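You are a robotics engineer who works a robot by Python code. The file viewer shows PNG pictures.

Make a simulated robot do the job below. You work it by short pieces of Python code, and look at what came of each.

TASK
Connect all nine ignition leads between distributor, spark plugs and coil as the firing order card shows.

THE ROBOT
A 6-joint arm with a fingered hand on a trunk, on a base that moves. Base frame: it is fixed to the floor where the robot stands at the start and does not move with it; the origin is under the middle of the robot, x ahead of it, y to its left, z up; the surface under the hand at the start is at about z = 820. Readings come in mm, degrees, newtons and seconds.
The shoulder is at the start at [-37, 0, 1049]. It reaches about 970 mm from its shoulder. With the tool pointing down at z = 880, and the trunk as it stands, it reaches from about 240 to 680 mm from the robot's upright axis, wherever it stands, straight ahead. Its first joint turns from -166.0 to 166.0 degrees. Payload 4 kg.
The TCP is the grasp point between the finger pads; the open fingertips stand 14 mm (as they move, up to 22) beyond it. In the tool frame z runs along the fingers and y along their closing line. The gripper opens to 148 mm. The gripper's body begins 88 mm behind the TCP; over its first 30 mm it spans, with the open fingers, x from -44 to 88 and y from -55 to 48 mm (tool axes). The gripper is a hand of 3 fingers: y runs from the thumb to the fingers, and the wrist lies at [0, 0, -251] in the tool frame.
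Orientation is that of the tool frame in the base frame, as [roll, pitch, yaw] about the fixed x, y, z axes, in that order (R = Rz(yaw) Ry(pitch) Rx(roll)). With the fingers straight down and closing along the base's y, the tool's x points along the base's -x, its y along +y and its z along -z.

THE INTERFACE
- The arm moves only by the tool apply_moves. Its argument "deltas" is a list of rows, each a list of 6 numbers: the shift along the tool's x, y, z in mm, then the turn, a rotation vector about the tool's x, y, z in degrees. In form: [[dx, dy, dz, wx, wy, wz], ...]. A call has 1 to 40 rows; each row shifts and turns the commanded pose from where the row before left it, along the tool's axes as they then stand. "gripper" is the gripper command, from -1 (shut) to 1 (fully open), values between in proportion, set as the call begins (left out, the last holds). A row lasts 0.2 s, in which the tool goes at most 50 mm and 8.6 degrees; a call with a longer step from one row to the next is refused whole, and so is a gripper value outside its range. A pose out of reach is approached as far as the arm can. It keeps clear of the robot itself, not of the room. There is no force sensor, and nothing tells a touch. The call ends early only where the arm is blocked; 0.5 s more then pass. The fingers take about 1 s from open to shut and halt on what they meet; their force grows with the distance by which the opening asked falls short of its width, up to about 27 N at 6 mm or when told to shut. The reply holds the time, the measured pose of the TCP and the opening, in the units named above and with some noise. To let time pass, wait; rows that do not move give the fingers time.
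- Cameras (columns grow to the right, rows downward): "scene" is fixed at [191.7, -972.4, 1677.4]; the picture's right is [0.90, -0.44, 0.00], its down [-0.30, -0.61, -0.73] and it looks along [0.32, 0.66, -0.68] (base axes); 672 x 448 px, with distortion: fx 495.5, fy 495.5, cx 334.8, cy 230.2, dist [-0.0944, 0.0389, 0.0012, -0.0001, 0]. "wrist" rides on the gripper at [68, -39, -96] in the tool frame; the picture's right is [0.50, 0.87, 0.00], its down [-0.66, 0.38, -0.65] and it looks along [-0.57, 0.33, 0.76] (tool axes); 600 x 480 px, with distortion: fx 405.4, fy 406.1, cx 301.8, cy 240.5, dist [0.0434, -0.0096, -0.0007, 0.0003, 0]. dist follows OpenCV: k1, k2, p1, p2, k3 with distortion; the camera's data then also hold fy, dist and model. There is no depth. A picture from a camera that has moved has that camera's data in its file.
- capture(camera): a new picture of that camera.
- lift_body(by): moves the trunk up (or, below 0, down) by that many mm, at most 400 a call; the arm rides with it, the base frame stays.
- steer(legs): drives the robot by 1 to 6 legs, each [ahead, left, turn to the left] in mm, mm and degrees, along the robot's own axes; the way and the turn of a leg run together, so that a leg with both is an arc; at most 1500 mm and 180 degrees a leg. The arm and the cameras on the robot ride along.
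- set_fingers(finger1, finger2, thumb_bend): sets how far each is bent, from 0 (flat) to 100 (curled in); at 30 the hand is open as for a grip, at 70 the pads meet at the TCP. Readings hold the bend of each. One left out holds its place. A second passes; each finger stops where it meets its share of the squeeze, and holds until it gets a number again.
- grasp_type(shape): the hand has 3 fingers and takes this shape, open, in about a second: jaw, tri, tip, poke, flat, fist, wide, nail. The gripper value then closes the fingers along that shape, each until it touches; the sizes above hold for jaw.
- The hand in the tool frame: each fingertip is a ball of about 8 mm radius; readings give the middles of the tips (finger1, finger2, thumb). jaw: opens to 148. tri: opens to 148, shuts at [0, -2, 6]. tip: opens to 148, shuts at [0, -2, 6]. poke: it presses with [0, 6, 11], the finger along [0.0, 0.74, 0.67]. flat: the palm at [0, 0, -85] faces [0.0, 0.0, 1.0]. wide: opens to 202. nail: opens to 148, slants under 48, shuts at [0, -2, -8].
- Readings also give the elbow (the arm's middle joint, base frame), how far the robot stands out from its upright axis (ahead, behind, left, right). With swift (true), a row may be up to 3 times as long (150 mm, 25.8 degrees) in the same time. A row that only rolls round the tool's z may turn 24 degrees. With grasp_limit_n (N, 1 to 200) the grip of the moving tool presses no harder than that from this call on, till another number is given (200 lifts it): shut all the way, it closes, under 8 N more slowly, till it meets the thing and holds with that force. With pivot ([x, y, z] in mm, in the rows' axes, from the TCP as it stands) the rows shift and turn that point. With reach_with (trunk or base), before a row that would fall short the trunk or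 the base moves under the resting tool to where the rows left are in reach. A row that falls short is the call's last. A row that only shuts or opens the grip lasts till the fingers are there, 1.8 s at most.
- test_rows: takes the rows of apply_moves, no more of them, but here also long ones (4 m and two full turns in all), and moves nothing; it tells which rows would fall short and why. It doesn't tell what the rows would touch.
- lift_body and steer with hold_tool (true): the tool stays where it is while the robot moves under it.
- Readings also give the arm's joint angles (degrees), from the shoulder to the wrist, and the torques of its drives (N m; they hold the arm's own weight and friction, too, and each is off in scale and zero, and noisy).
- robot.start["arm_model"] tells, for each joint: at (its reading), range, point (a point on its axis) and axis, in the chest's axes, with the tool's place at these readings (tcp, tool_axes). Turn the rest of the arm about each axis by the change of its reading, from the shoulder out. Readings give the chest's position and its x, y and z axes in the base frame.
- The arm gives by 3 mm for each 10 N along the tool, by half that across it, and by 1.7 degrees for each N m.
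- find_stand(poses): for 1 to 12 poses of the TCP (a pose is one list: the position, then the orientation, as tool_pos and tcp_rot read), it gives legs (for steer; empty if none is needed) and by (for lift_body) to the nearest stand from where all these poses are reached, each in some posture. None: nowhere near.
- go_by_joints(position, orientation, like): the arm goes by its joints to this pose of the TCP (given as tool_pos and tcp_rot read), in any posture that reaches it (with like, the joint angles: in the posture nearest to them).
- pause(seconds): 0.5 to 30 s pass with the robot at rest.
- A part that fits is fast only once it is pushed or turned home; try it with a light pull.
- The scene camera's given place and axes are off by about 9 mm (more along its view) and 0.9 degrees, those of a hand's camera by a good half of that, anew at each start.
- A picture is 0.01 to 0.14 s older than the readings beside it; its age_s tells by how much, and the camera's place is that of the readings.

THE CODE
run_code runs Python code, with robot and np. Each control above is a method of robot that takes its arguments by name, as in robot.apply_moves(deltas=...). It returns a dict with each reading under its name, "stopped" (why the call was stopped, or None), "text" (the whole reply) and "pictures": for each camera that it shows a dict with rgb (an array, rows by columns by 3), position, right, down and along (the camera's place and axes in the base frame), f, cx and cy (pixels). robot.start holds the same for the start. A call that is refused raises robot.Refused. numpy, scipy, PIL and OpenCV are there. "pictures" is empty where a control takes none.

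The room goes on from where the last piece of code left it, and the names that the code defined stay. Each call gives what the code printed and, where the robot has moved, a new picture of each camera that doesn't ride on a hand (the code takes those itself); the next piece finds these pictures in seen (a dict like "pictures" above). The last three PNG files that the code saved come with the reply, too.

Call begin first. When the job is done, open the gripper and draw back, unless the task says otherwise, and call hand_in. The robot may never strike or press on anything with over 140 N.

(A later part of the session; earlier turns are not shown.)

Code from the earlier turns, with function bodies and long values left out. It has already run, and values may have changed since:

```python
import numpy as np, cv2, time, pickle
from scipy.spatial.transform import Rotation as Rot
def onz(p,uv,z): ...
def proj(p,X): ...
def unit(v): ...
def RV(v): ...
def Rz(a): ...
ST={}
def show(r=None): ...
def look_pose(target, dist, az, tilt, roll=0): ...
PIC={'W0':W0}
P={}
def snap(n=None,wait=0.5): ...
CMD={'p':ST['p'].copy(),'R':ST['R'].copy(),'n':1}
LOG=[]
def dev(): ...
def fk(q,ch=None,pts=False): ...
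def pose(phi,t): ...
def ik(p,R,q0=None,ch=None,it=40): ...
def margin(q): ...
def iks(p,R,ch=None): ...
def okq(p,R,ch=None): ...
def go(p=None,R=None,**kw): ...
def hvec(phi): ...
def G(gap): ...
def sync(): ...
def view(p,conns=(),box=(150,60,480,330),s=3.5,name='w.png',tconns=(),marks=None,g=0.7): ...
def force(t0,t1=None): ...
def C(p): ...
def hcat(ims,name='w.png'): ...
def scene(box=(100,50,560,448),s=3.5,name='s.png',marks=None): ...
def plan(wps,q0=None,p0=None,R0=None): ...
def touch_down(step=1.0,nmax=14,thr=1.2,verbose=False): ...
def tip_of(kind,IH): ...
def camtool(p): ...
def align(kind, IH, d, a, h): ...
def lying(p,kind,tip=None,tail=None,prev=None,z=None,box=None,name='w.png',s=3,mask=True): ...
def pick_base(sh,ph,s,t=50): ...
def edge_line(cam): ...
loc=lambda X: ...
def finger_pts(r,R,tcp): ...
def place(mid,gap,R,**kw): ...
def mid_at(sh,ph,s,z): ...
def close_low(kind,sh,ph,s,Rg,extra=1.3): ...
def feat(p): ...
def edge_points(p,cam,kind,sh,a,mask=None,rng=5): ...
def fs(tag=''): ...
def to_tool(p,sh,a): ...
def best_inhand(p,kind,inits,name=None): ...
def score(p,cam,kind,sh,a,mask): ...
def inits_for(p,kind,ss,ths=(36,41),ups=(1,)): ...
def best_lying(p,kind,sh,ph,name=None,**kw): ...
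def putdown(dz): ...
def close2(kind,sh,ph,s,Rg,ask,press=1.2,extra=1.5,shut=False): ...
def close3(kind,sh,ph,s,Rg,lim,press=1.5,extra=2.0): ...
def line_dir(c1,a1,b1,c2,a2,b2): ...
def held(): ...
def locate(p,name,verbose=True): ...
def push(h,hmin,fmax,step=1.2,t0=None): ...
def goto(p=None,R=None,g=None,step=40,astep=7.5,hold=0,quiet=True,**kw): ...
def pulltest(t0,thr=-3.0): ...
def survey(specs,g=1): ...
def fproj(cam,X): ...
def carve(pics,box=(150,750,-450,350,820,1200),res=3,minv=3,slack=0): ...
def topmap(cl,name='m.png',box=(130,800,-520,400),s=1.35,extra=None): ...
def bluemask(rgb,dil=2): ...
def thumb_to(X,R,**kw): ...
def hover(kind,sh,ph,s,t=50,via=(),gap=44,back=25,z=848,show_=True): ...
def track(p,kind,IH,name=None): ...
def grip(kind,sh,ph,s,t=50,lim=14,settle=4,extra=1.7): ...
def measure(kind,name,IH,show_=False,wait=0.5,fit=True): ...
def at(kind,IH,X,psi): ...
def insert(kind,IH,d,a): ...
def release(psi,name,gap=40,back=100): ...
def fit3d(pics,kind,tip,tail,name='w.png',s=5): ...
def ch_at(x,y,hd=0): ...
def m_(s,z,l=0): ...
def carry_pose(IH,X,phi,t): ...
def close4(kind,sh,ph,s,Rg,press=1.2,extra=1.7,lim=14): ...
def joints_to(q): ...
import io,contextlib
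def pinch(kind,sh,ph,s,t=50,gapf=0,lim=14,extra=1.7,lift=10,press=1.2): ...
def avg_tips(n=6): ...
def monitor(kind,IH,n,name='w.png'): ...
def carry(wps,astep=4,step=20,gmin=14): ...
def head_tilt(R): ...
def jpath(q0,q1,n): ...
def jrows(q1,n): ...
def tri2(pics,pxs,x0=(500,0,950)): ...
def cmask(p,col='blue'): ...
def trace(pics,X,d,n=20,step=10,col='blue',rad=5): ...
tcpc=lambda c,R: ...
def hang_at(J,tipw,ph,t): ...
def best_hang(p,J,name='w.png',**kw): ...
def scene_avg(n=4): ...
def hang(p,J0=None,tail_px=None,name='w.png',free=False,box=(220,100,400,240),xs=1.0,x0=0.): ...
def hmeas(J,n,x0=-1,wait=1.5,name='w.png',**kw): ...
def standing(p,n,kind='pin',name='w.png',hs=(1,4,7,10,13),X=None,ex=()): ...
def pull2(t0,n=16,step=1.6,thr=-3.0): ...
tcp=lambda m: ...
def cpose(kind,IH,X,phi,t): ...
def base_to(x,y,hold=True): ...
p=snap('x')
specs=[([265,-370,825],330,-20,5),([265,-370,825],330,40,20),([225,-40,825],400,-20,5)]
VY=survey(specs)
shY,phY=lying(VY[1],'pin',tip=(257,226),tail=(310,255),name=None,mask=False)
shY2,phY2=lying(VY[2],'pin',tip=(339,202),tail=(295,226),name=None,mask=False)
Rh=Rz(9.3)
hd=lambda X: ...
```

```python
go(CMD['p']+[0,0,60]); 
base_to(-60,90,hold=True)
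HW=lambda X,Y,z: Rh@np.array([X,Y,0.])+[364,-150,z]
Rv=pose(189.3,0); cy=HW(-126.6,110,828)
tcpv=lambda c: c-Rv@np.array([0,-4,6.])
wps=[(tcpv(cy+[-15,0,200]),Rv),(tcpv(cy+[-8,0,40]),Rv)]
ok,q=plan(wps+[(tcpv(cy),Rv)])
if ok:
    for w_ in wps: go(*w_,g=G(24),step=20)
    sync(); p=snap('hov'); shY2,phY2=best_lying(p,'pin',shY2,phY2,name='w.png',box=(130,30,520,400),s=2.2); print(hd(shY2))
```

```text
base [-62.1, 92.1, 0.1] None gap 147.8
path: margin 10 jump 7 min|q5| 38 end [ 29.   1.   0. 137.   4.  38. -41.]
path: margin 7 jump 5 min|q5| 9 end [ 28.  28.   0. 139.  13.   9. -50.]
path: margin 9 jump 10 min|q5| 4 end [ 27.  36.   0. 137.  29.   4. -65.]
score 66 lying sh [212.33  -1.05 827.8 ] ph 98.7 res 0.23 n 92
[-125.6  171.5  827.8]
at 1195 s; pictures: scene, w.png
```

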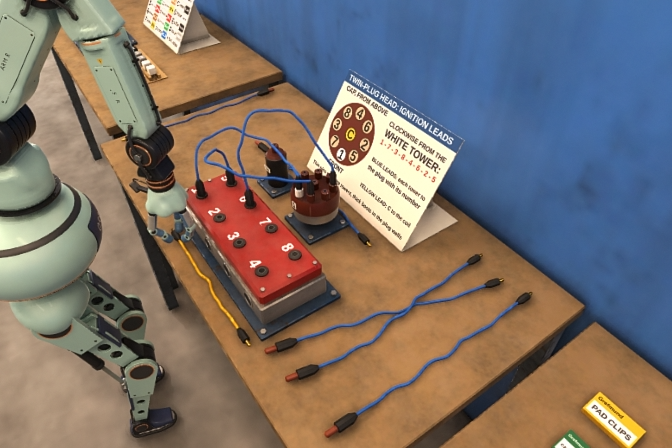

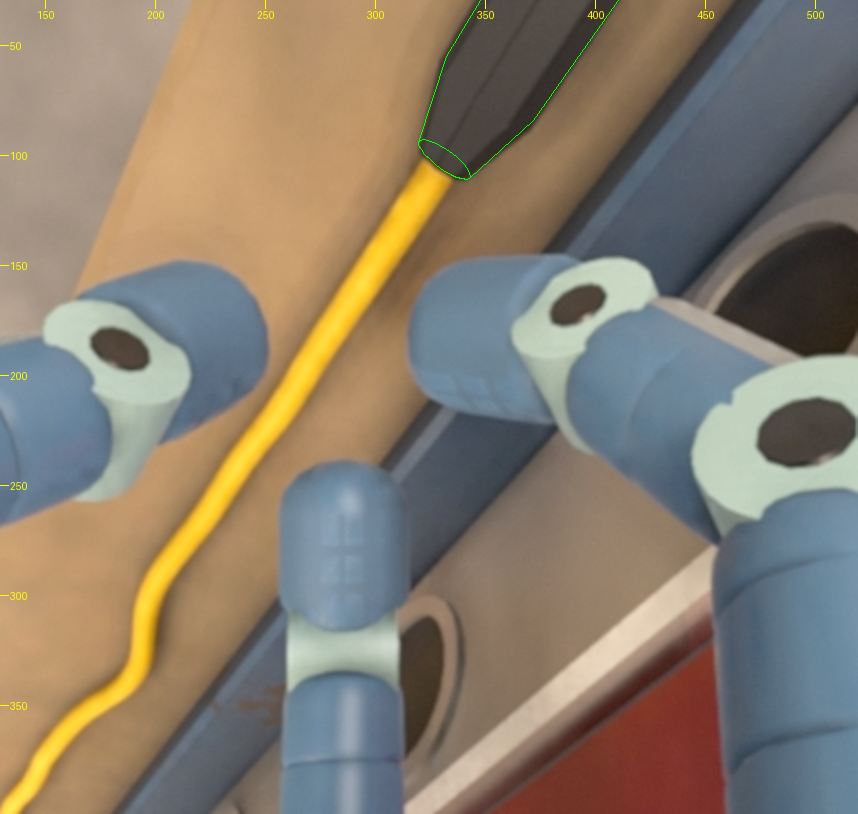

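```python
cy=HW(-126,110,828)
goto(tcpv(cy+[0,0,8]),step=6,hold=1); print(dev()[0]); goto(tcpv(cy+[0,0,-1.5]),step=2,hold=1); print(dev()[0],ST['p'])
goto(g=-1,grasp_limit_n=10,hold=6); fs()
goto(CMD['p']+[0,0,28],step=4); p=snap('y',1); fs(); view(p,box=(100,0,560,400),s=2)
scene(box=(130,170,270,300),s=6,name='s.png');
```

```text
[ 0.07 -0.54 -0.1 ]
[-0.73  0.96  2.5 ] [225.1 -60.2 835. ]
 2.1 [68.0, 68.0, 70.0] [[10.0, 6.0, 7.1], [-8.7, 6.0, 5.5], [-0.3, -10.1, 7.2]]
 1.6 [68.0, 69.0, 70.0] [[10.0, 6.0, 7.1], [-8.9, 5.1, 5.7], [0.2, -9.1, 7.2]]
at 1202 s; pictures: scene, w.png, s.png
```

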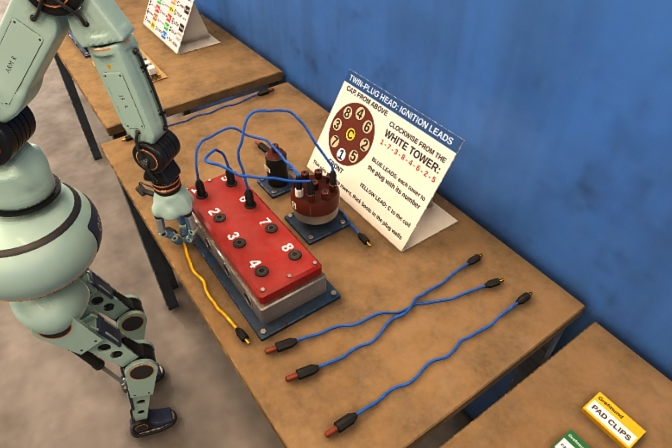

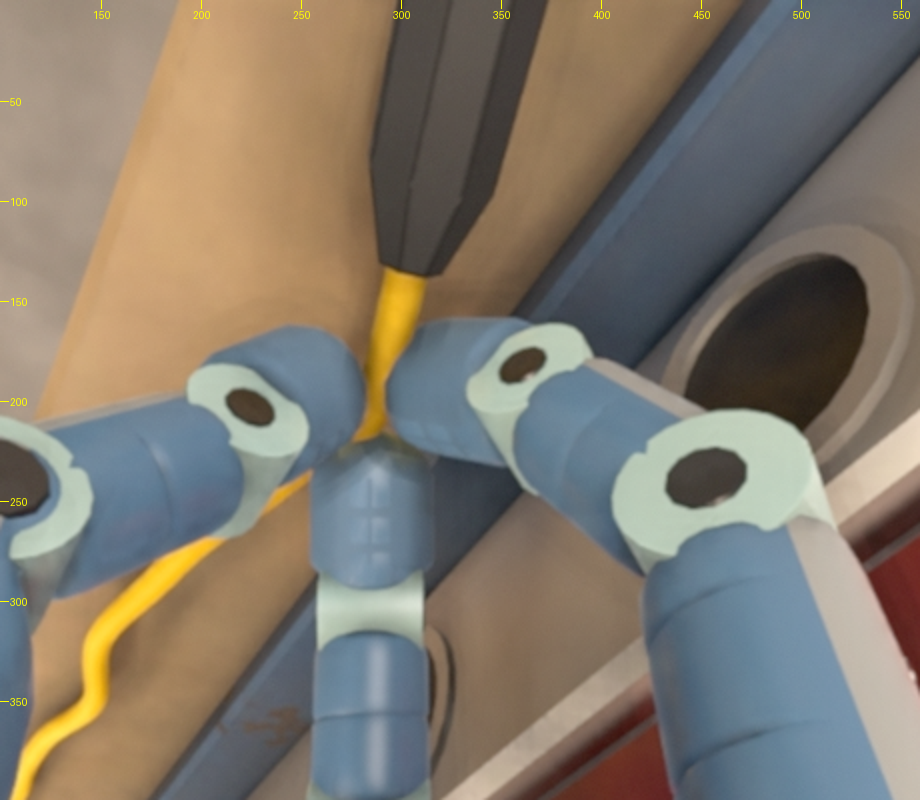

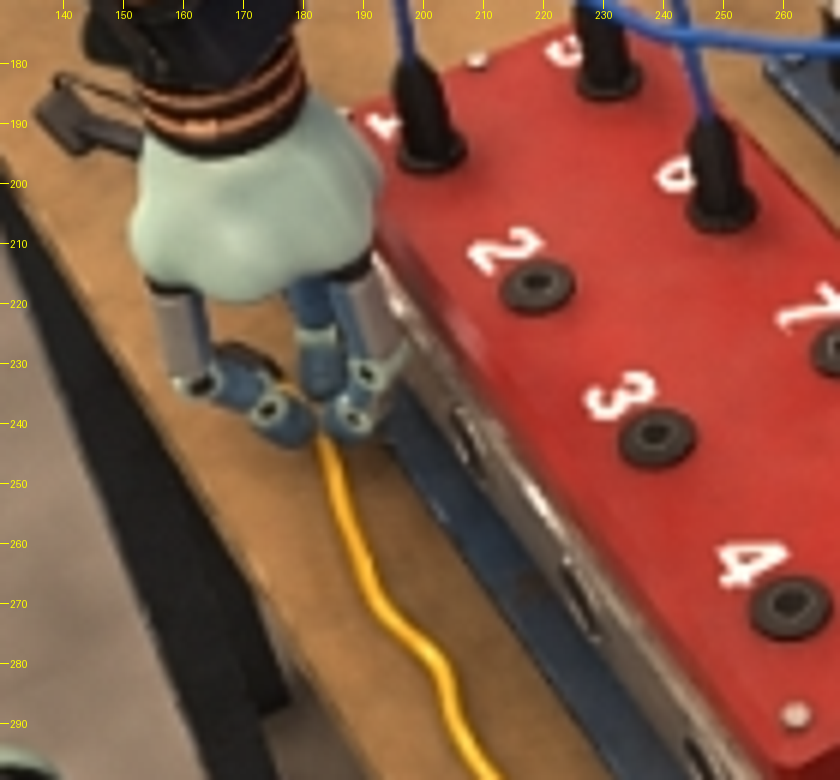

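```python
def cgo(c,phi,t=0,**kw):
    R=pose(phi,t); return goto(np.array(c,float)-R@np.array([0,-2,6.]),R,**kw)
path=[([214,20,858],205),([205,130,860],205),([240,240,860],190),([320,350,860],178),([375,420,850],172)]
ok,q=plan([(np.array(c,float)-pose(ph_,0)@np.array([0,-2,6.]),pose(ph_,0)) for c,ph_ in path])
for c,ph_ in path: cgo(c,ph_,step=14,astep=2); print(ST['r']['fingertips'][0][0]-ST['r']['fingertips'][1][0],end=' ')
cgo([385,432,831],170,step=4); goto(g=G(30),hold=4,grasp_limit_n=200); goto(CMD['p']+[0,0,110],step=15,g=G(60)); sync()
p=snap('y'); view(p,box=(0,0,600,480),s=1.5,g=0.8)
```

```text
path: margin 3 jump 5 min|q5| 3 end [ 13.  29.   0. 144.  19.   3. -58.]
path: margin 0 jump 24 min|q5| 1 end [ -9.  28.   0. 147. -23.   2.   7.]
path: margin 3 jump 6 min|q5| 4 end [-26.  31.   0. 135. -11.  11.  26.]
path: margin 17 jump 5 min|q5| 14 end [-34.  39.   0. 111.  -6.  26.  41.]
path: margin 42 jump 7 min|q5| 29 end [-37.  49.   0.  92.  -4.  36.  48.]
18.9 19.3 19.200000000000003 19.200000000000003 19.200000000000003
at 1219 s; pictures: scene, w.png
```

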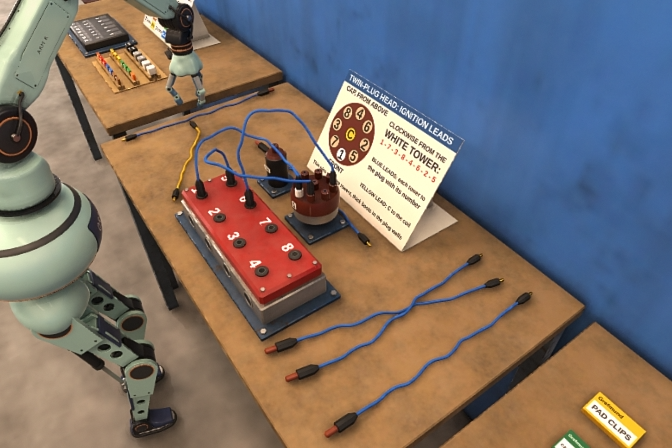

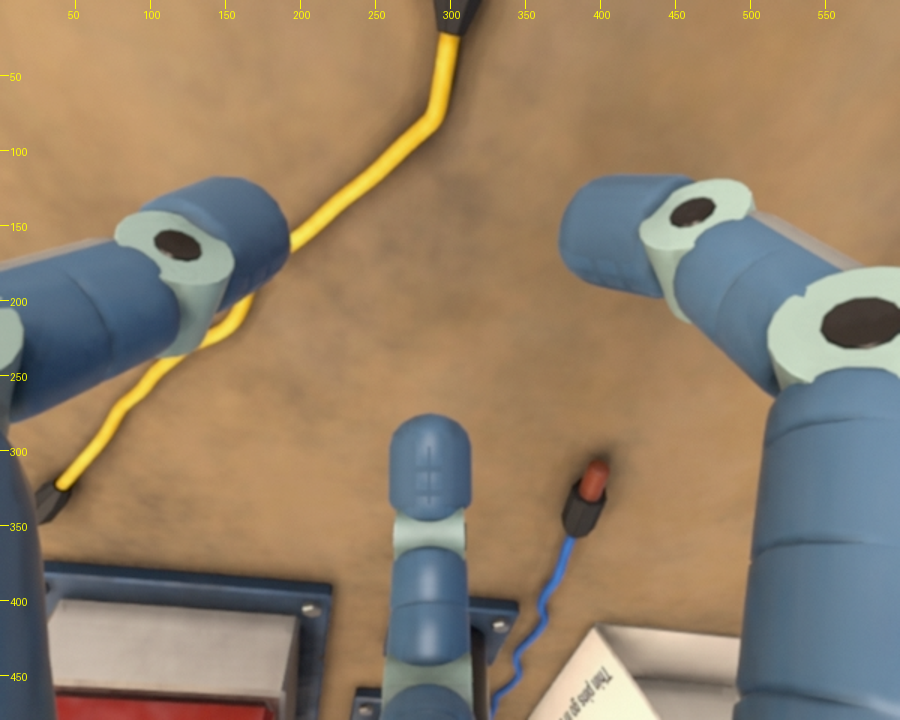

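```python
cam=C(p); A=onz(cam,(291,76),824); B=onz(cam,(299,22),827); print(A,B)
ph=np.degrees(np.arctan2(*(B-A)[1::-1])); sh=B+35.3*hvec(ph); sh[2]=827.8; print(sh,ph)
sh,ph=hover('pin',sh,ph,18,via=[(np.array([385,400,960.]),pose(130,30))],gap=40,z=850)
```

```text
[387.42 429.97 824.  ] [382.67 455.75 827.  ]
[376.28 490.46 827.8 ] 100.44217361171751
path: margin 55 jump 4 min|q5| 50 end [-22.  43.   0.  87.  31.  60.  53.]
path: margin 47 jump 7 min|q5| 51 end [-19.  49.   0. 100.  74.  51.  36.]
path: margin 48 jump 3 min|q5| 49 end [-19.  55.   0.  97.  78.  49.  32.]
score 120 lying sh [376.54 491.42 827.8 ] ph 99.3 res 0.26 n 132
at 1224 s; pictures: scene, w.png
```

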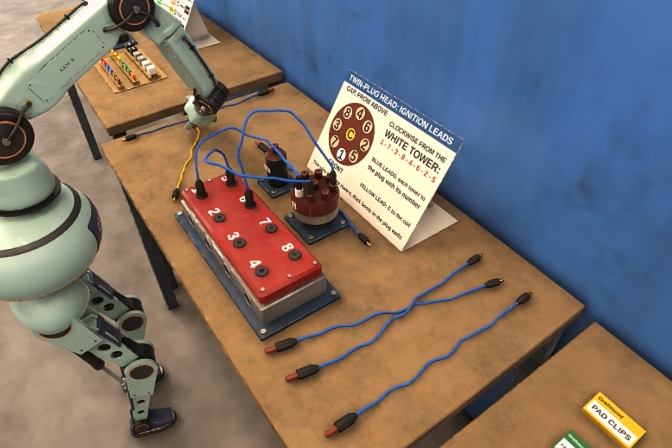

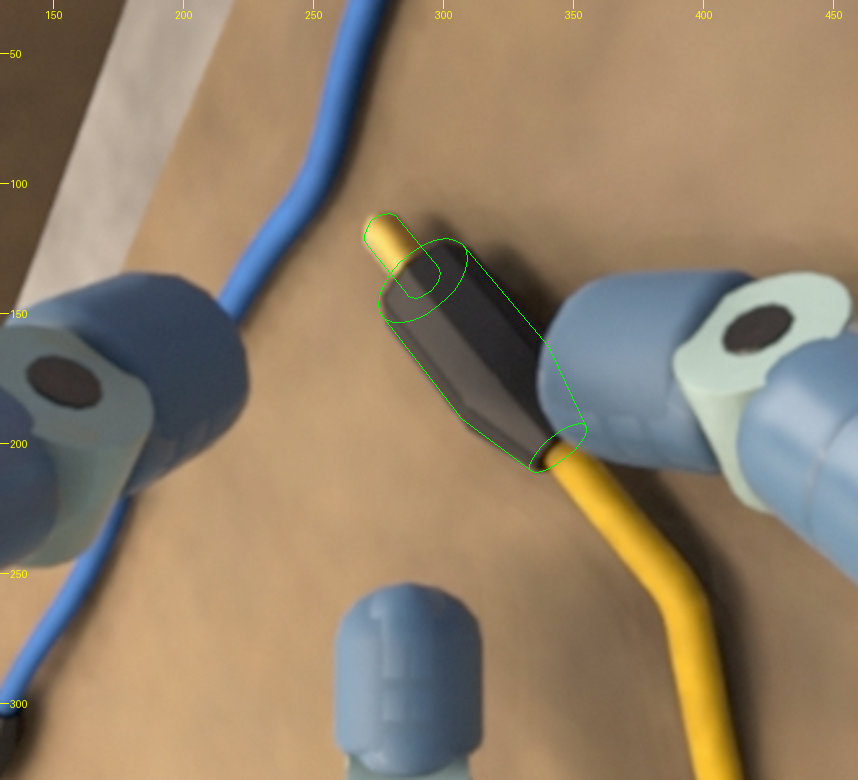

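```python
IH=pinch('pin',sh,ph,16.5,lim=18,extra=3.6,press=1.5)
IH=monitor('pin',IH,2)
```

```text
contact 838.7 [ 0.05 -0.04  2.73] [ 0.1  -0.68  1.33]
ask 17.1 [66.0, 65.0, 65.0] [[14.7, 7.2, 6.0], [-14.9, 5.7, 6.1], [0.1, -19.7, 7.1]]
shut 13.0 [67.0, 67.0, 68.0] [[12.9, 4.8, 5.4], [-13.0, 5.4, 5.3], [-0.4, -10.2, 5.4]]
score 79 inhand sh [-0.1  -4.34 19.79] theta 36.8 yaw 0.0 tip [ -0.09 -12.31  30.44] res 0.30 n 86 | finger s [18.17 17.44 10.49] up [ 0.55  0.88 12.66]
t 1239 th 36.5 s [18.3 18.2 10.7] up [ 1.2  1.5 12.8] w 25.8 fy 6.0 thumb -7.7 gap 12.2 tip [-11.7  31. ]
t 1242 th 35.1 s [18.1 18.  10.8] up [ 1.2  1.5 12.8] w 25.8 fy 6.0 thumb -7.6 gap 11.5 tip [-11.   31.3]
at 1242 s; pictures: scene, w.png
```

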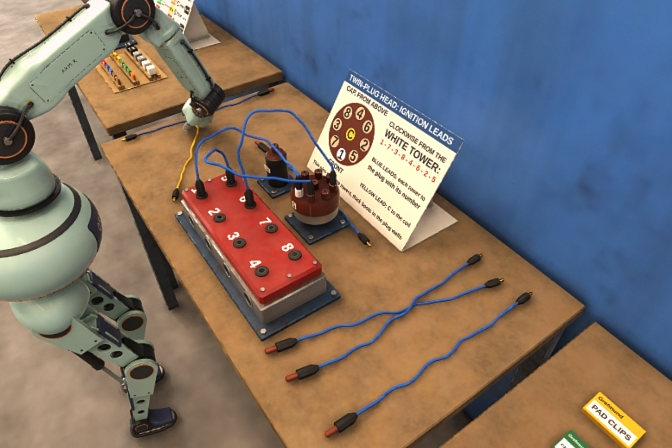

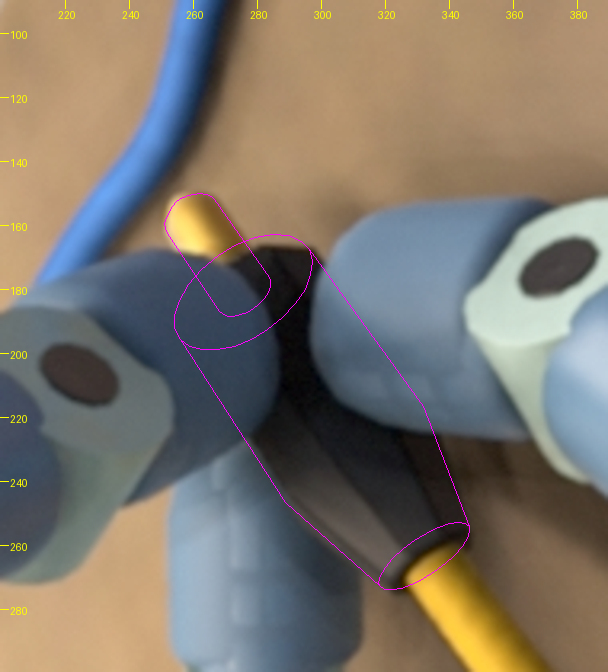

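```python
def pinch(kind,sh,ph,s,t=50,lim=14,F=11,lift=10,zt=0):
    Rg=pose(ph,t); gap={'pin':30,'boot':34}[kind]
    place(mid_at(sh,ph,s+5,839+zt),gap+4,Rg,step=6,astep=2,grasp_limit_n=200)
    place(mid_at(sh,ph,s+4.5,835+zt),gap,Rg,hold=2,step=5)
    e=(dev()[0]+fk(ST['r']['joint angles'])[0]-CMD['p'])/2; e[2]=0
    goto(CMD['p']-np.clip(e,-3,3)*0.8+[0,0,-2],hold=1)
    F0,t0=touch_down(step=0.8,thr=1.5); z0=CMD['p'][2]; print('contact',round(z0,1),F0,dev()[0])
    goto(g=G({'pin':21,'boot':25}[kind]),hold=2,grasp_limit_n=lim); out=[]
    for i in range(10):
        goto(CMD['p']+[0,0,-1]); f=force(t0)[2]; T=np.array(ST['r']['fingertips']); out.append('%.1f/%.1f/%.1f'%(f,T[:2,1].mean(),T[0,0]-T[1,0]))
        if f>F: break
    print('press',' '.join(out)); ex=z0-CMD['p'][2]
    goto(g=G({'pin':17,'boot':20}[kind]),hold=3); fs('ask')
    goto(g=-1,hold=3); fs('shut')
    goto(CMD['p']+[0,0,lift+ex],step=3); p=snap('g1')
    return best_inhand(p,kind,inits_for(p,kind,(s-4,s-1,s+2),ths=(86-t,91-t),ups=(0,2.5)))
goto(CMD['p']+[0,0,-9],step=3); goto(CMD['p']+[0,0,3],g=G(34),hold=3,grasp_limit_n=200); goto(CMD['p']+[0,0,6]-hvec(ph)*8); sync()
p=snap('h'); sh,ph=best_lying(p,'pin',sh,ph,name=None)
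IH=pinch('pin',sh,ph,17,lim=16)
IH=monitor('pin',IH,2)
```

```text
score 123 lying sh [376.34 490.35 827.8 ] ph 98.3 res 0.22 n 139
contact 839.5 [ 0.26 -0.16  2.38] [0.62 1.17 0.83]
press 2.7/8.9/31.4 2.9/8.9/31.4 5.6/7.8/31.9 6.7/8.0/30.2 10.2/8.0/30.0 10.9/8.0/30.0 13.6/8.0/32.2
ask 19.3 [68.0, 67.0, 66.0] [[13.3, 4.0, 3.6], [-13.5, 5.3, 4.4], [0.3, -11.8, 2.9]]
shut 18.5 [68.0, 68.0, 66.0] [[13.3, 4.0, 3.6], [-13.0, 4.5, 3.9], [0.2, -11.0, 2.9]]
score 70 inhand sh [ 0.01 -7.67 18.66] theta 40.8 yaw -0.0 tip [  0.01 -16.37  28.72] res 0.23 n 65 | finger s [18.97 19.12  9.74] up [ 0.32  0.45 12.83]
t 1265 th 39.7 s [19.  19.6 10.4] up [ 1.   0.8 12.8] w 26.0 fy 4.7 thumb -10.1 gap 17.1 tip [-15.4  29.6]
t 1269 th 39.4 s [19.  19.7 10.2] up [ 1.   0.8 13. ] w 25.9 fy 4.8 thumb -10.3 gap 17.7 tip [-15.2  29.7]
at 1269 s; pictures: scene, w.png
```

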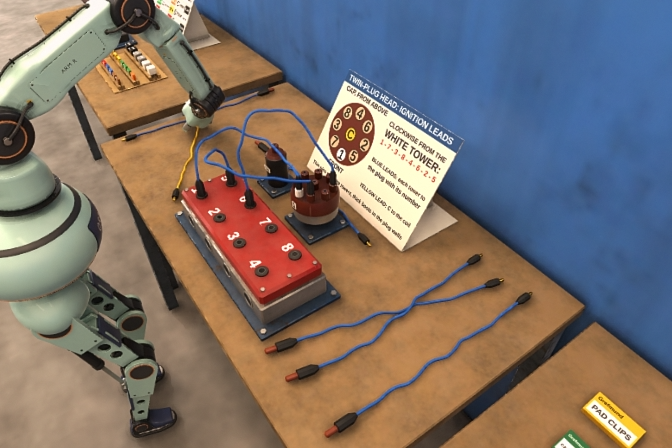

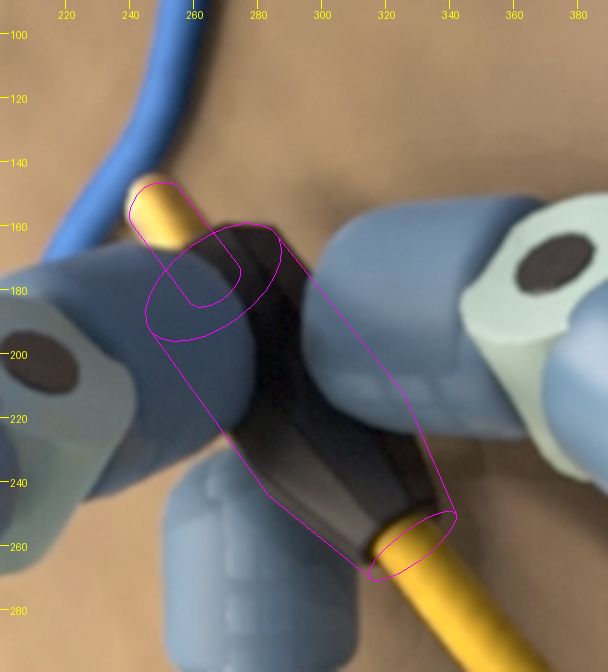

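```python
goto(CMD['p']+[0,-10,25],step=6)
base_to(-5,90)
psi=62
wps=[cpose('pin',IH,[480,450,900],88,42),cpose('pin',IH,[590,370,940],75,28),cpose('pin',IH,[570,230,1020],68,-8),at('pin',IH,[535,120,1030],psi),at('pin',IH,P['coil']+[0,0,30],psi)]
print(plan(wps+[at('pin',IH,P['coil']+[0,0,-24],psi)])[0])
carry(wps[:3],astep=3,step=15); p=snap('c'); IH=track(p,'pin',IH,'w.png')
scene(box=(130,20,400,260),s=3.4,name='s.png');
```

```text
base [-2.9, 89.2, -0.3] None gap 17.7
path: margin 38 jump 7 min|q5| 39 end [-19.  45.   0. 102.  75.  39.  46.]
path: margin 48 jump 9 min|q5| 37 end [-14.  43.   0.  85.  39.  39.  90.]
path: margin 41 jump 10 min|q5| 42 end [-16.  39.   0.  72.  -8.  70. 131.]
path: margin 20 jump 5 min|q5| 74 end [-16.  48.   0.  63. -28.  95. 140.]
path: margin 25 jump 6 min|q5| 85 end [-12.  46.   0.  73. -30.  85. 140.]
path: margin 29 jump 2 min|q5| 80 end [-12.  51.   0.  74. -31.  80. 143.]
True
gaps [17.6, 17.7, 17.8]
carried 17.8 [68.0, 68.0, 66.0] [[12.9, 4.5, 4.1], [-13.0, 5.1, 3.7], [-0.6, -11.4, 2.6]]
track score 94 theta 36.0 yaw 0.1 tip [ -0.09 -14.77  32.06] s [20.63 21.34 12.51] up [ 0.86  0.61 14.6 ]
at 1280 s; pictures: scene, w.png, s.png
```

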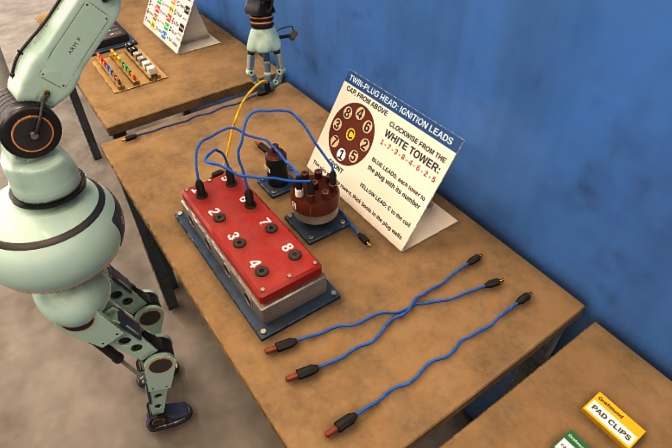

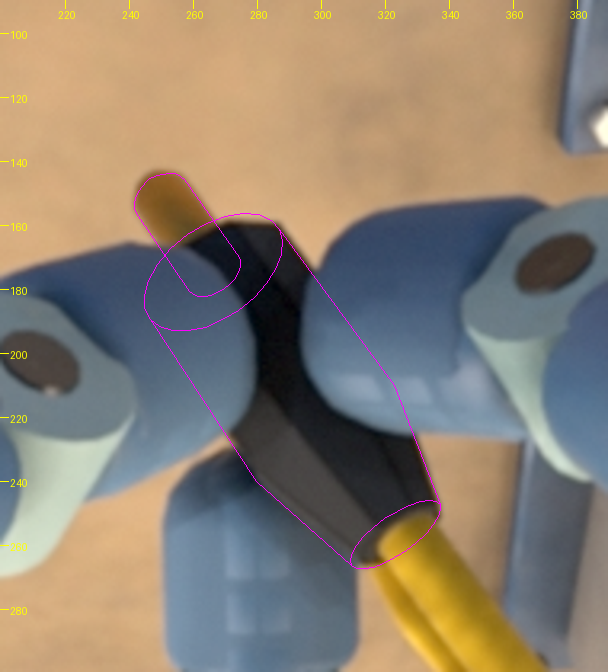

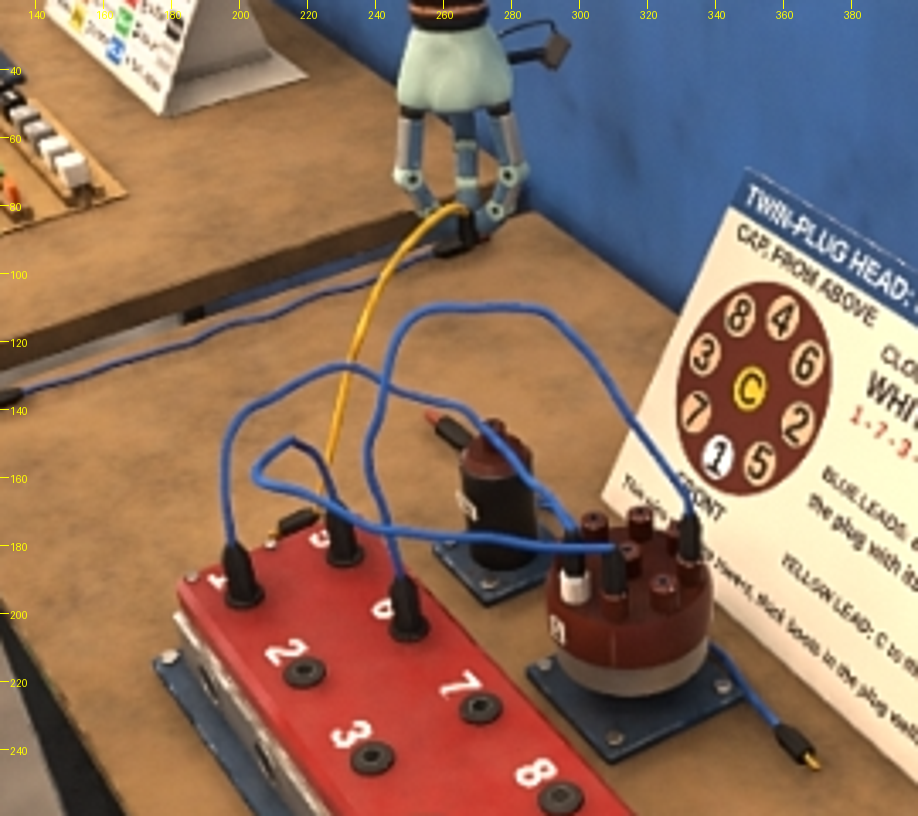

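```python
carry([at('pin',IH,[535,120,1020],psi),at('pin',IH,P['coil']+[0,0,16],psi)],astep=2.5,step=12); sync()
IH,d,a=measure('pin','coil',IH); align('pin',IH,d,a,10); IH,d,a=measure('pin','coil',IH,True)
scene(box=(130,20,400,260),s=3.4,name='s.png');
```

```text
gaps [17.8, 17.7]
carried 17.7 [68.0, 68.0, 66.0] [[12.9, 4.5, 4.1], [-13.0, 5.1, 3.7], [-0.6, -11.4, 2.6]]
track score 82 theta 33.8 yaw 0.0 tip [ -0.12 -13.91  33.45] s [21.32 22.01 13.74] up [ 1.01  0.74 15.07]
no rings
tip-socket [-3.78 -2.48 15.42] tilt [-1.04 -1.89]
track score 88 theta 33.1 yaw 0.0 tip [ -0.15 -14.01  33.81] s [21.7  22.36 14.26] up [ 0.74  0.45 14.87]
no rings
tip-socket [0.51 0.34 8.7 ] tilt [-0.48 -0.68]
at 1287 s; pictures: scene, w.png, s.png
```

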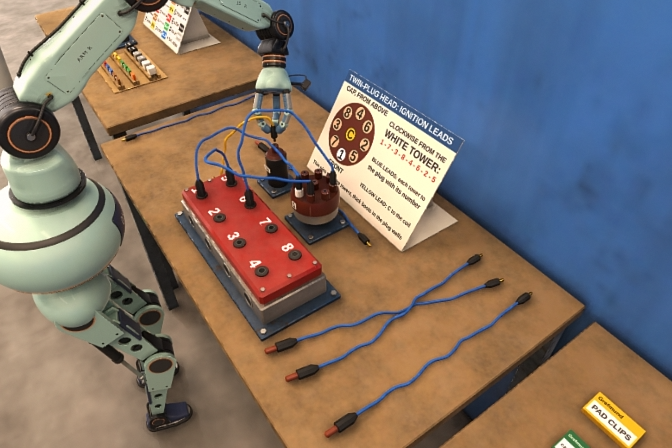

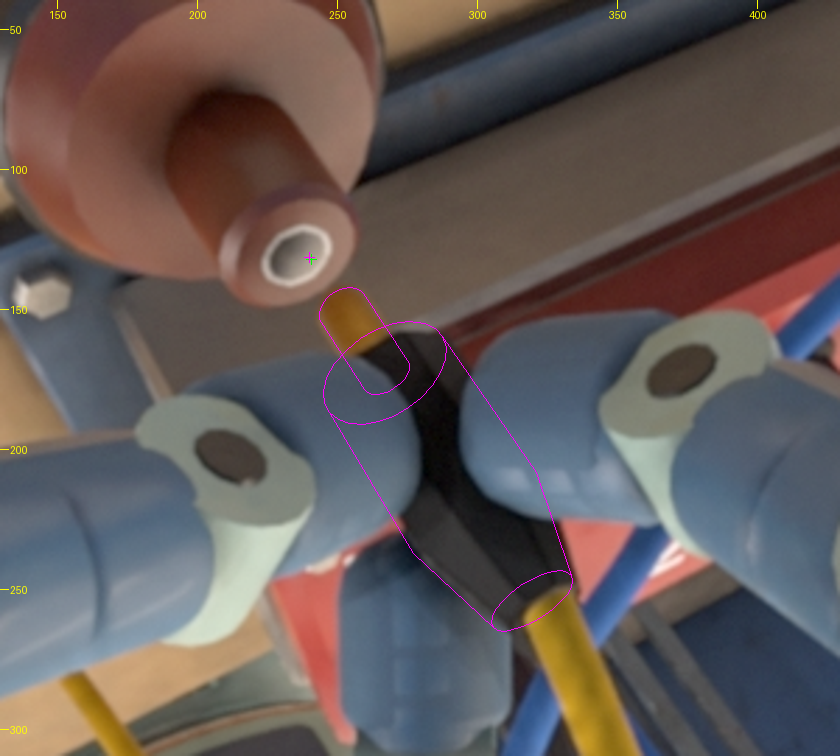

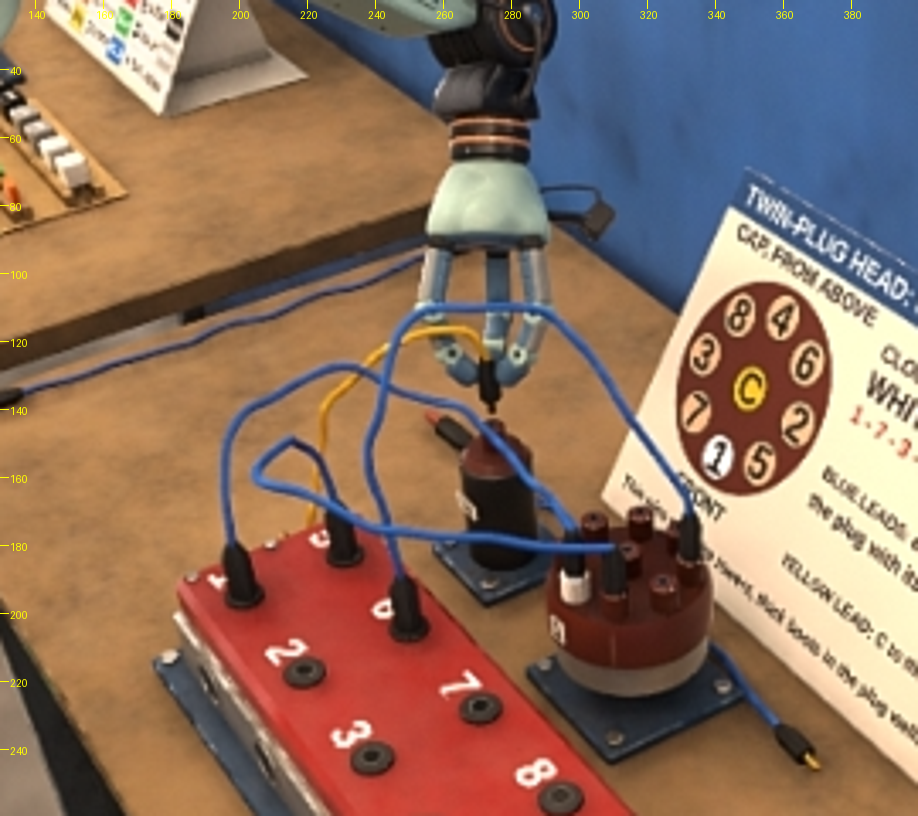

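```python
p=PIC['last']; cam,t,R=camtool(p); X=onz(cam,(235.6,130.8),P['coil'][2]); print(X-P['coil'])
d=X-(t+R@tip_of('pin',IH))
ok,h,t0=insert('pin',IH,d,a); print(ok,h)
if ok: pulltest(t0)
p=snap('in'); view(p,box=(130,40,430,310),s=2.6)
```

```text
[1.36 2.   0.  ]
2.1:(0,-0,0.2) 0.6:(-0,0,0.4) -0.9:(-0,-0,-0.0) -2.4:(-0,-0,0.4) -3.9:(-1,0,2.3) -5.4:(-1,0,1.5) -6.9:(-2,0,2.9) -8.4:(-1,-0,3.7)
-9.9:(-2,1,3.8) -11.4:(-2,-0,5.4) -12.9:(-1,-0,6.6) -14.4:(-1,-0,8.4) -15.9:(-1,-0,9.9) -17.4:(-1,-0,11.4) -18.9:(-2,1,10.1) -20.4:(-1,1,10.8) -21.9:(-1,1,12.8) -23.4:(-1,1,15.2) -24.9:(-1,-0,18.9)
 18.1 [68.0, 67.0, 67.0] [[12.0, 7.4, 4.5], [-14.0, 8.1, 2.8], [0.3, -8.3, 1.6]]
True -24.9
pull 17.1 14.7 10.3 8.4 5.7 3.7 0.9 -0.3 -3.2
dev [-0.28  0.27  7.02] [-0.26 -0.33  0.09]
press 15.5
at 1305 s; pictures: scene, w.png
```

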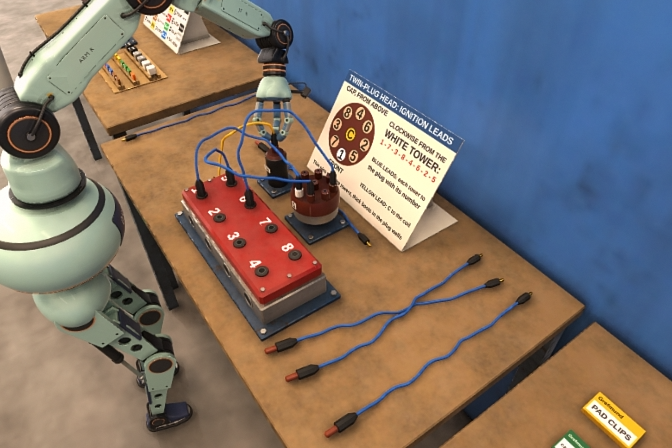

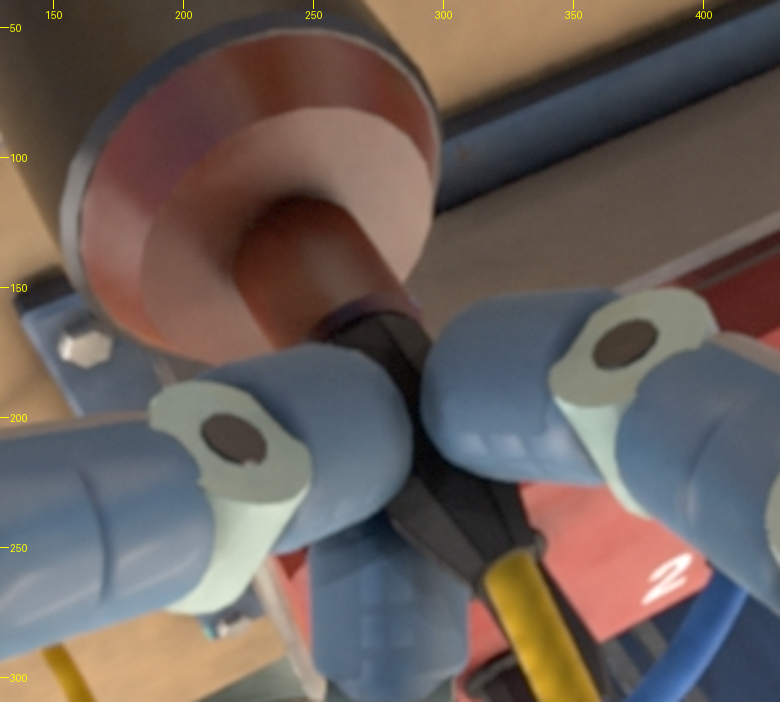

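```python
I1=release(psi,'coil',gap=36,back=80)
go(CMD['p']+[-30,60,90],pose(90,0),g=1); sync()
specs=[([400,130,890],330,-125,32),([400,130,890],330,-75,32),([400,130,890],340,-25,32)]
for s_ in specs:
    p_,R_=look_pose(*s_); print(np.round(p_),okq(p_,R_))
VY=survey(specs)
hcat([view(p,box=(100,40,500,440),s=1.25,name=None,g=0.8) for p in VY])
```

```text
[ 464.  222. 1063.]  107/  44/  73
[ 371.  238. 1063.]  118/  47/  24
[ 293.  179. 1071.]  128/  52/ -25
at 1319 s; pictures: scene, w.png
```

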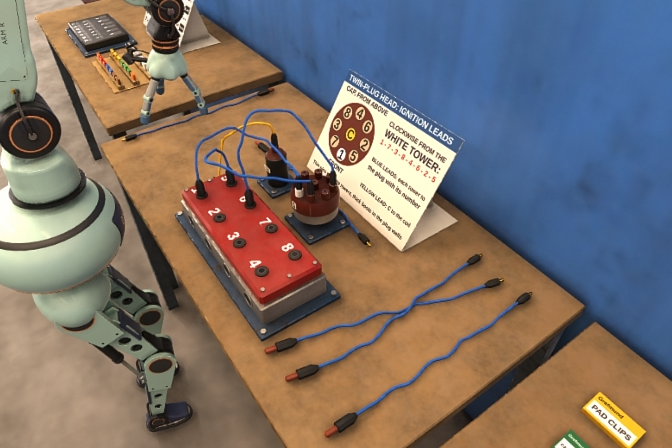

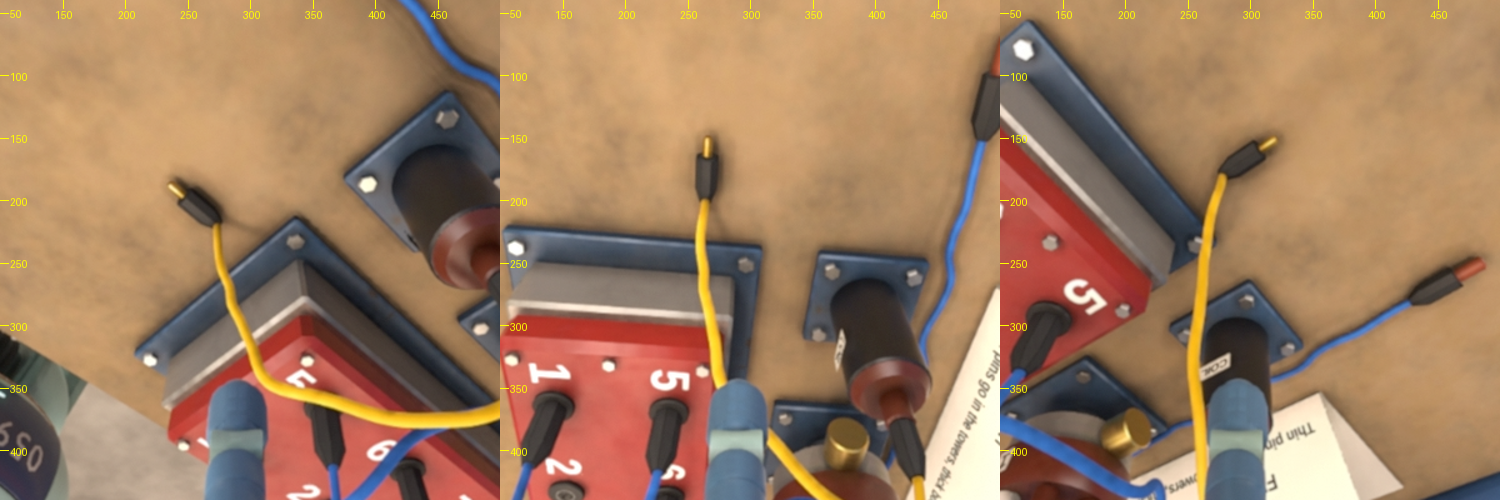

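```python
A,ea=tri2(VY,[(235,184),(265.5,149),(321,151)],(380,160,830));B,eb=tri2(VY,[(274,216),(264.5,198),(278,179)],(380,160,830));print(A,ea,B,eb)
shY,aY=fit3d(VY,'pin',A,B)
X2,e=tri2(VY,[(279,260),(260,240),(268,222)],(380,120,870)); print(X2,e)
T=trace(VY,shY-aY*35.3,unit(X2-B),26,col='y'); print(np.round(T))
```

```text
[363.78 175.29 830.68] 1.2 [372.18 128.21 828.97] 0.6
sh [366.1  160.68 832.57] axis [-0.16  0.98  0.08] heading 99 dip -5 tip [364.02 173.77 833.66]
[375.6  121.02 895.18] 2.6
[[ 372.  126.  830.]
 [ 371.  129.  840.]
 [ 371.  129.  850.]
 [ 372.  128.  860.]
 [ 372.  125.  870.]
 [ 372.  124.  880.]
 [ 373.  122.  890.]
 [ 376.  119.  899.]
 [ 378.  118.  909.]
 [ 379.  117.  919.]
 [ 380.  117.  929.]
 [ 384.  114.  939.]
 [ 387.  113.  948.]
 [ 389.  112.  958.]
 [ 391.  111.  967.]
 [ 393.  108.  977.]
 [ 395.  107.  987.]
 [ 402.  103.  995.]
 [ 411.  101. 1001.]
 [ 419.   99. 1007.]
 [ 428.   95. 1011.]
 [ 436.   93. 1017.]
 [ 444.   88. 1022.]
 [ 453.   84. 1025.]
 [ 463.   84. 1029.]
 [ 472.   83. 1033.]]
at 1319 s; pictures: w.png
```

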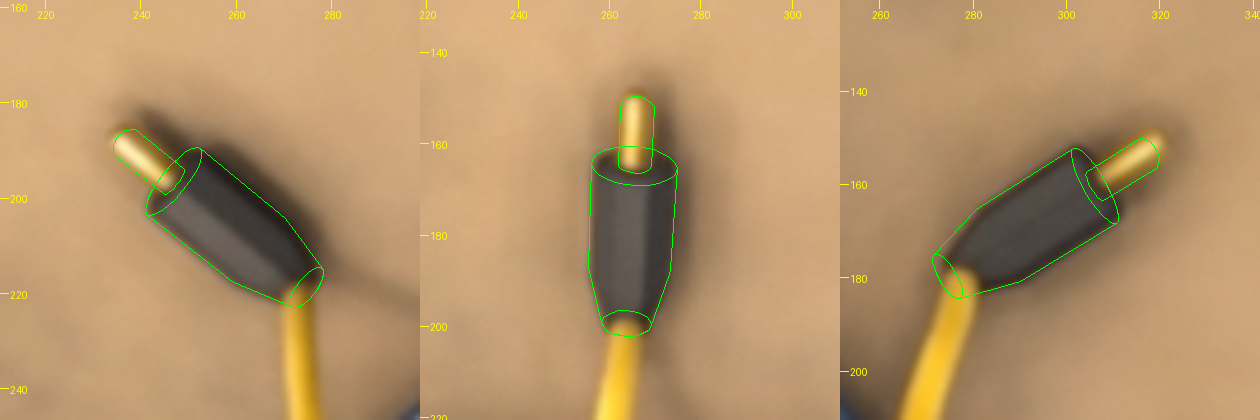

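```python
base_to(-55,55)
psi=158; Rc=pose(psi,-33); cc=np.array([371.,129,851])
wps=[(tcpc(cc+hvec(psi)*70+[0,0,110],Rc),pose(psi,-20)),(tcpc(cc+hvec(psi)*50+[0,0,15],Rc),Rc),(tcpc(cc+hvec(psi)*16+[0,0,4],Rc),Rc)]
ok,q=plan(wps+[(tcpc(cc,Rc),Rc)])
if ok:
    for w_ in wps: go(*w_,g=G(26),step=15,astep=3)
    sync(); p=snap('cage0'); cam=C(p); shY,phY=best_lying(p,'pin',np.r_[shY[:2],827.8],99,name=None)
    view(p,[('pin',shY,hvec(phY))],box=(130,0,480,350),s=2.6,marks=[tuple(proj(cam,x)) for x in T[:9]])
```

```text
base [-52.5, 54.2, -0.1] None gap 147.7
path: margin 7 jump 20 min|q5| 17 end [-26.  14.   0. 140. -65.  18. 110.]
path: margin -8 jump 35 min|q5| 20 end [ -29.   36.    0.  142. -129.   36.  180.]
path: margin -7 jump 2 min|q5| 34 end [ -25.   38.    0.  138. -132.   34.  178.]
path: margin -5 jump 1 min|q5| 33 end [ -23.   39.    0.  136. -132.   33.  176.]
at 1321 s; pictures: scene
```

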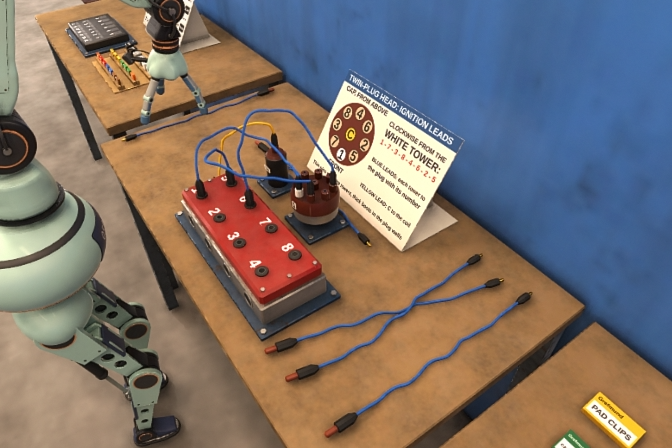

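```python
def plan_at(bx,by,wps,verbose=True):
    ch=ch_at(bx,by); q,e=iks(*wps[0],ch); m=margin(q) if e<1 else -999; s5=abs(q[5]); jump=0; qs=[q]
    for (p0,R0),(p1,R1) in zip(wps[:-1],wps[1:]):
        w=Rot.from_matrix(R0.T@R1).as_rotvec(degrees=True);n=int(max(2,np.linalg.norm(p1-p0)/25,np.linalg.norm(w)/5))
        for i in range(1,n+1):
            q2,e=ik(p0+(p1-p0)*i/n,R0@RV(w*i/n),q,ch); jump=max(jump,np.abs(q2-q).max()); q=q2; s5=min(s5,abs(q[5])); m=min(m,margin(q) if e<1 else -999)
        qs.append(q)
    if verbose: print((bx,by),'margin %.0f jump %.0f q5 %.0f'%(m,jump,s5),' '.join('%d/%d/%d/%d'%tuple(x[3:]) for x in qs))
    return m,jump
cp_=lambda c,ph_,t_:(tcpc(np.array(c,float),pose(ph_,t_)),pose(ph_,t_))
psi=155;tt=-30
seq=[cp_(cc+hvec(psi)*70+[0,0,110],psi,-18),cp_(cc+hvec(psi)*50+[0,0,15],psi,tt),cp_(cc,psi,tt),cp_([360,140,960],psi,-20),cp_([380,110,1120],165,0),cp_([450,-10,1130],220,10),cp_([540,-85,1080],270,10),cp_([550,-118,1000],279,10)]
for bx,by in [(-52,54),(-100,54),(-140,54),(-60,160),(-100,160),(-100,240),(-40,260)]: plan_at(bx,by,seq)
```

```text
(-52, 54) margin -3 jump 33 q5 18 137/-54/19/101 139/-122/30/175 133/-125/28/171 131/-54/19/96 106/0/59/23 83/-6/75/-41 70/-9/67/-95 73/-10/56/-105
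(-100, 54) margin 7 jump 29 q5 18 129/-46/20/89 132/-116/27/164 125/-118/24/160 123/-45/20/84 96/0/62/22 70/-6/80/-41 53/-9/75/-95 56/-9/64/-106
(-140, 54) margin 17 jump 28 q5 18 122/-39/22/80 125/-110/24/155 118/-109/22/148 115/-38/23/75 87/0/65/21 56/-6/87/-42 29/-9/86/-97 35/-8/75/-107
(-60, 160) margin -10 jump 57 q5 11 141/-58/11/87 144/-147/32/181 136/-148/28/177 133/-54/11/80 104/0/60/8 76/-7/76/-52 59/-8/70/-105 60/-8/61/-116
(-100, 160) margin -3 jump 52 q5 11 134/-45/13/74 137/-142/27/175 129/-143/24/170 126/-42/13/67 96/0/62/8 65/-7/81/-52 41/-8/79/-105 42/-7/70/-116
(-100, 240) margin -999 jump 88 q5 6 134/-30/9/47 138/-160/27/178 129/-159/22/176 125/-26/10/41 93/1/63/0 56/-7/84/-59 8/-7/94/-114 3/-6/89/-124
(-40, 260) margin -12 jump 118 q5 4 144/-41/3/53 147/-169/35/183 138/-170/30/182 135/-34/4/45 104/1/60/-5 72/-7/76/-63 51/-7/73/-115 49/-6/65/-126
at 1321 s; pictures: none, as the robot has not moved
```

```python
plan_at(-105,10,seq)
base_to(-105,10)
Rc=pose(psi,tt)
wps=[seq[0],seq[1],cp_(cc+hvec(psi)*16+[0,0,4],psi,tt)]
with contextlib.redirect_stdout(io.StringIO()) as f: ok,q=plan(wps)
print(f.getvalue())
goto(*wps[0],g=G(26),step=15,astep=3)
for w_ in wps[1:]: goto(*w_,step=8,astep=1.2)
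sync(); p=snap('cage0'); cam=C(p); shY,phY=best_lying(p,'pin',np.r_[shY[:2],827.8],99,name=None); show()
view(p,[('pin',shY,hvec(phY))],box=(130,0,480,350),s=2.6,marks=[tuple(proj(cam,x)) for x in T[:9]])
```

```text
(-105, 10) margin 15 jump 24 q5 21 125/-43/24/91 127/-104/27/157 121/-106/25/152 119/-43/24/86 93/-1/63/27 68/-6/82/-37 53/-9/76/-91 57/-9/65/-102
base [-103.6, 8.4, -0.1] None gap 147.7
path: margin 21 jump 13 min|q5| 24 end [-28.  21.   0. 126. -43.  24.  92.]
path: margin 15 jump 24 min|q5| 22 end [ -31.   38.    0.  128. -105.   28.  157.]
path: margin 16 jump 2 min|q5| 26 end [ -27.   40.    0.  124. -106.   26.  155.]

score 117 lying sh [366.16 159.41 827.8 ] ph 101.2 res 0.29 n 141
t 1333.3 pos [353.3, 137.1, 861.8] rot [150.2, 0.2, 64.9] gap 25.2 bend [63.0, 63.0, 63.0] 
  tips [[18.1, 11.4, 5.7], [-18.3, 10.1, 6.0], [0.3, -20.6, 6.2]] 
  q [-26.8, 39.9, 0.0, 123.7, -105.2, 26.1, 153.9] base [-103.7, 8.3, -0.1] trunk [-312.0, 5.0]
at 1333 s; pictures: scene, w.png
```

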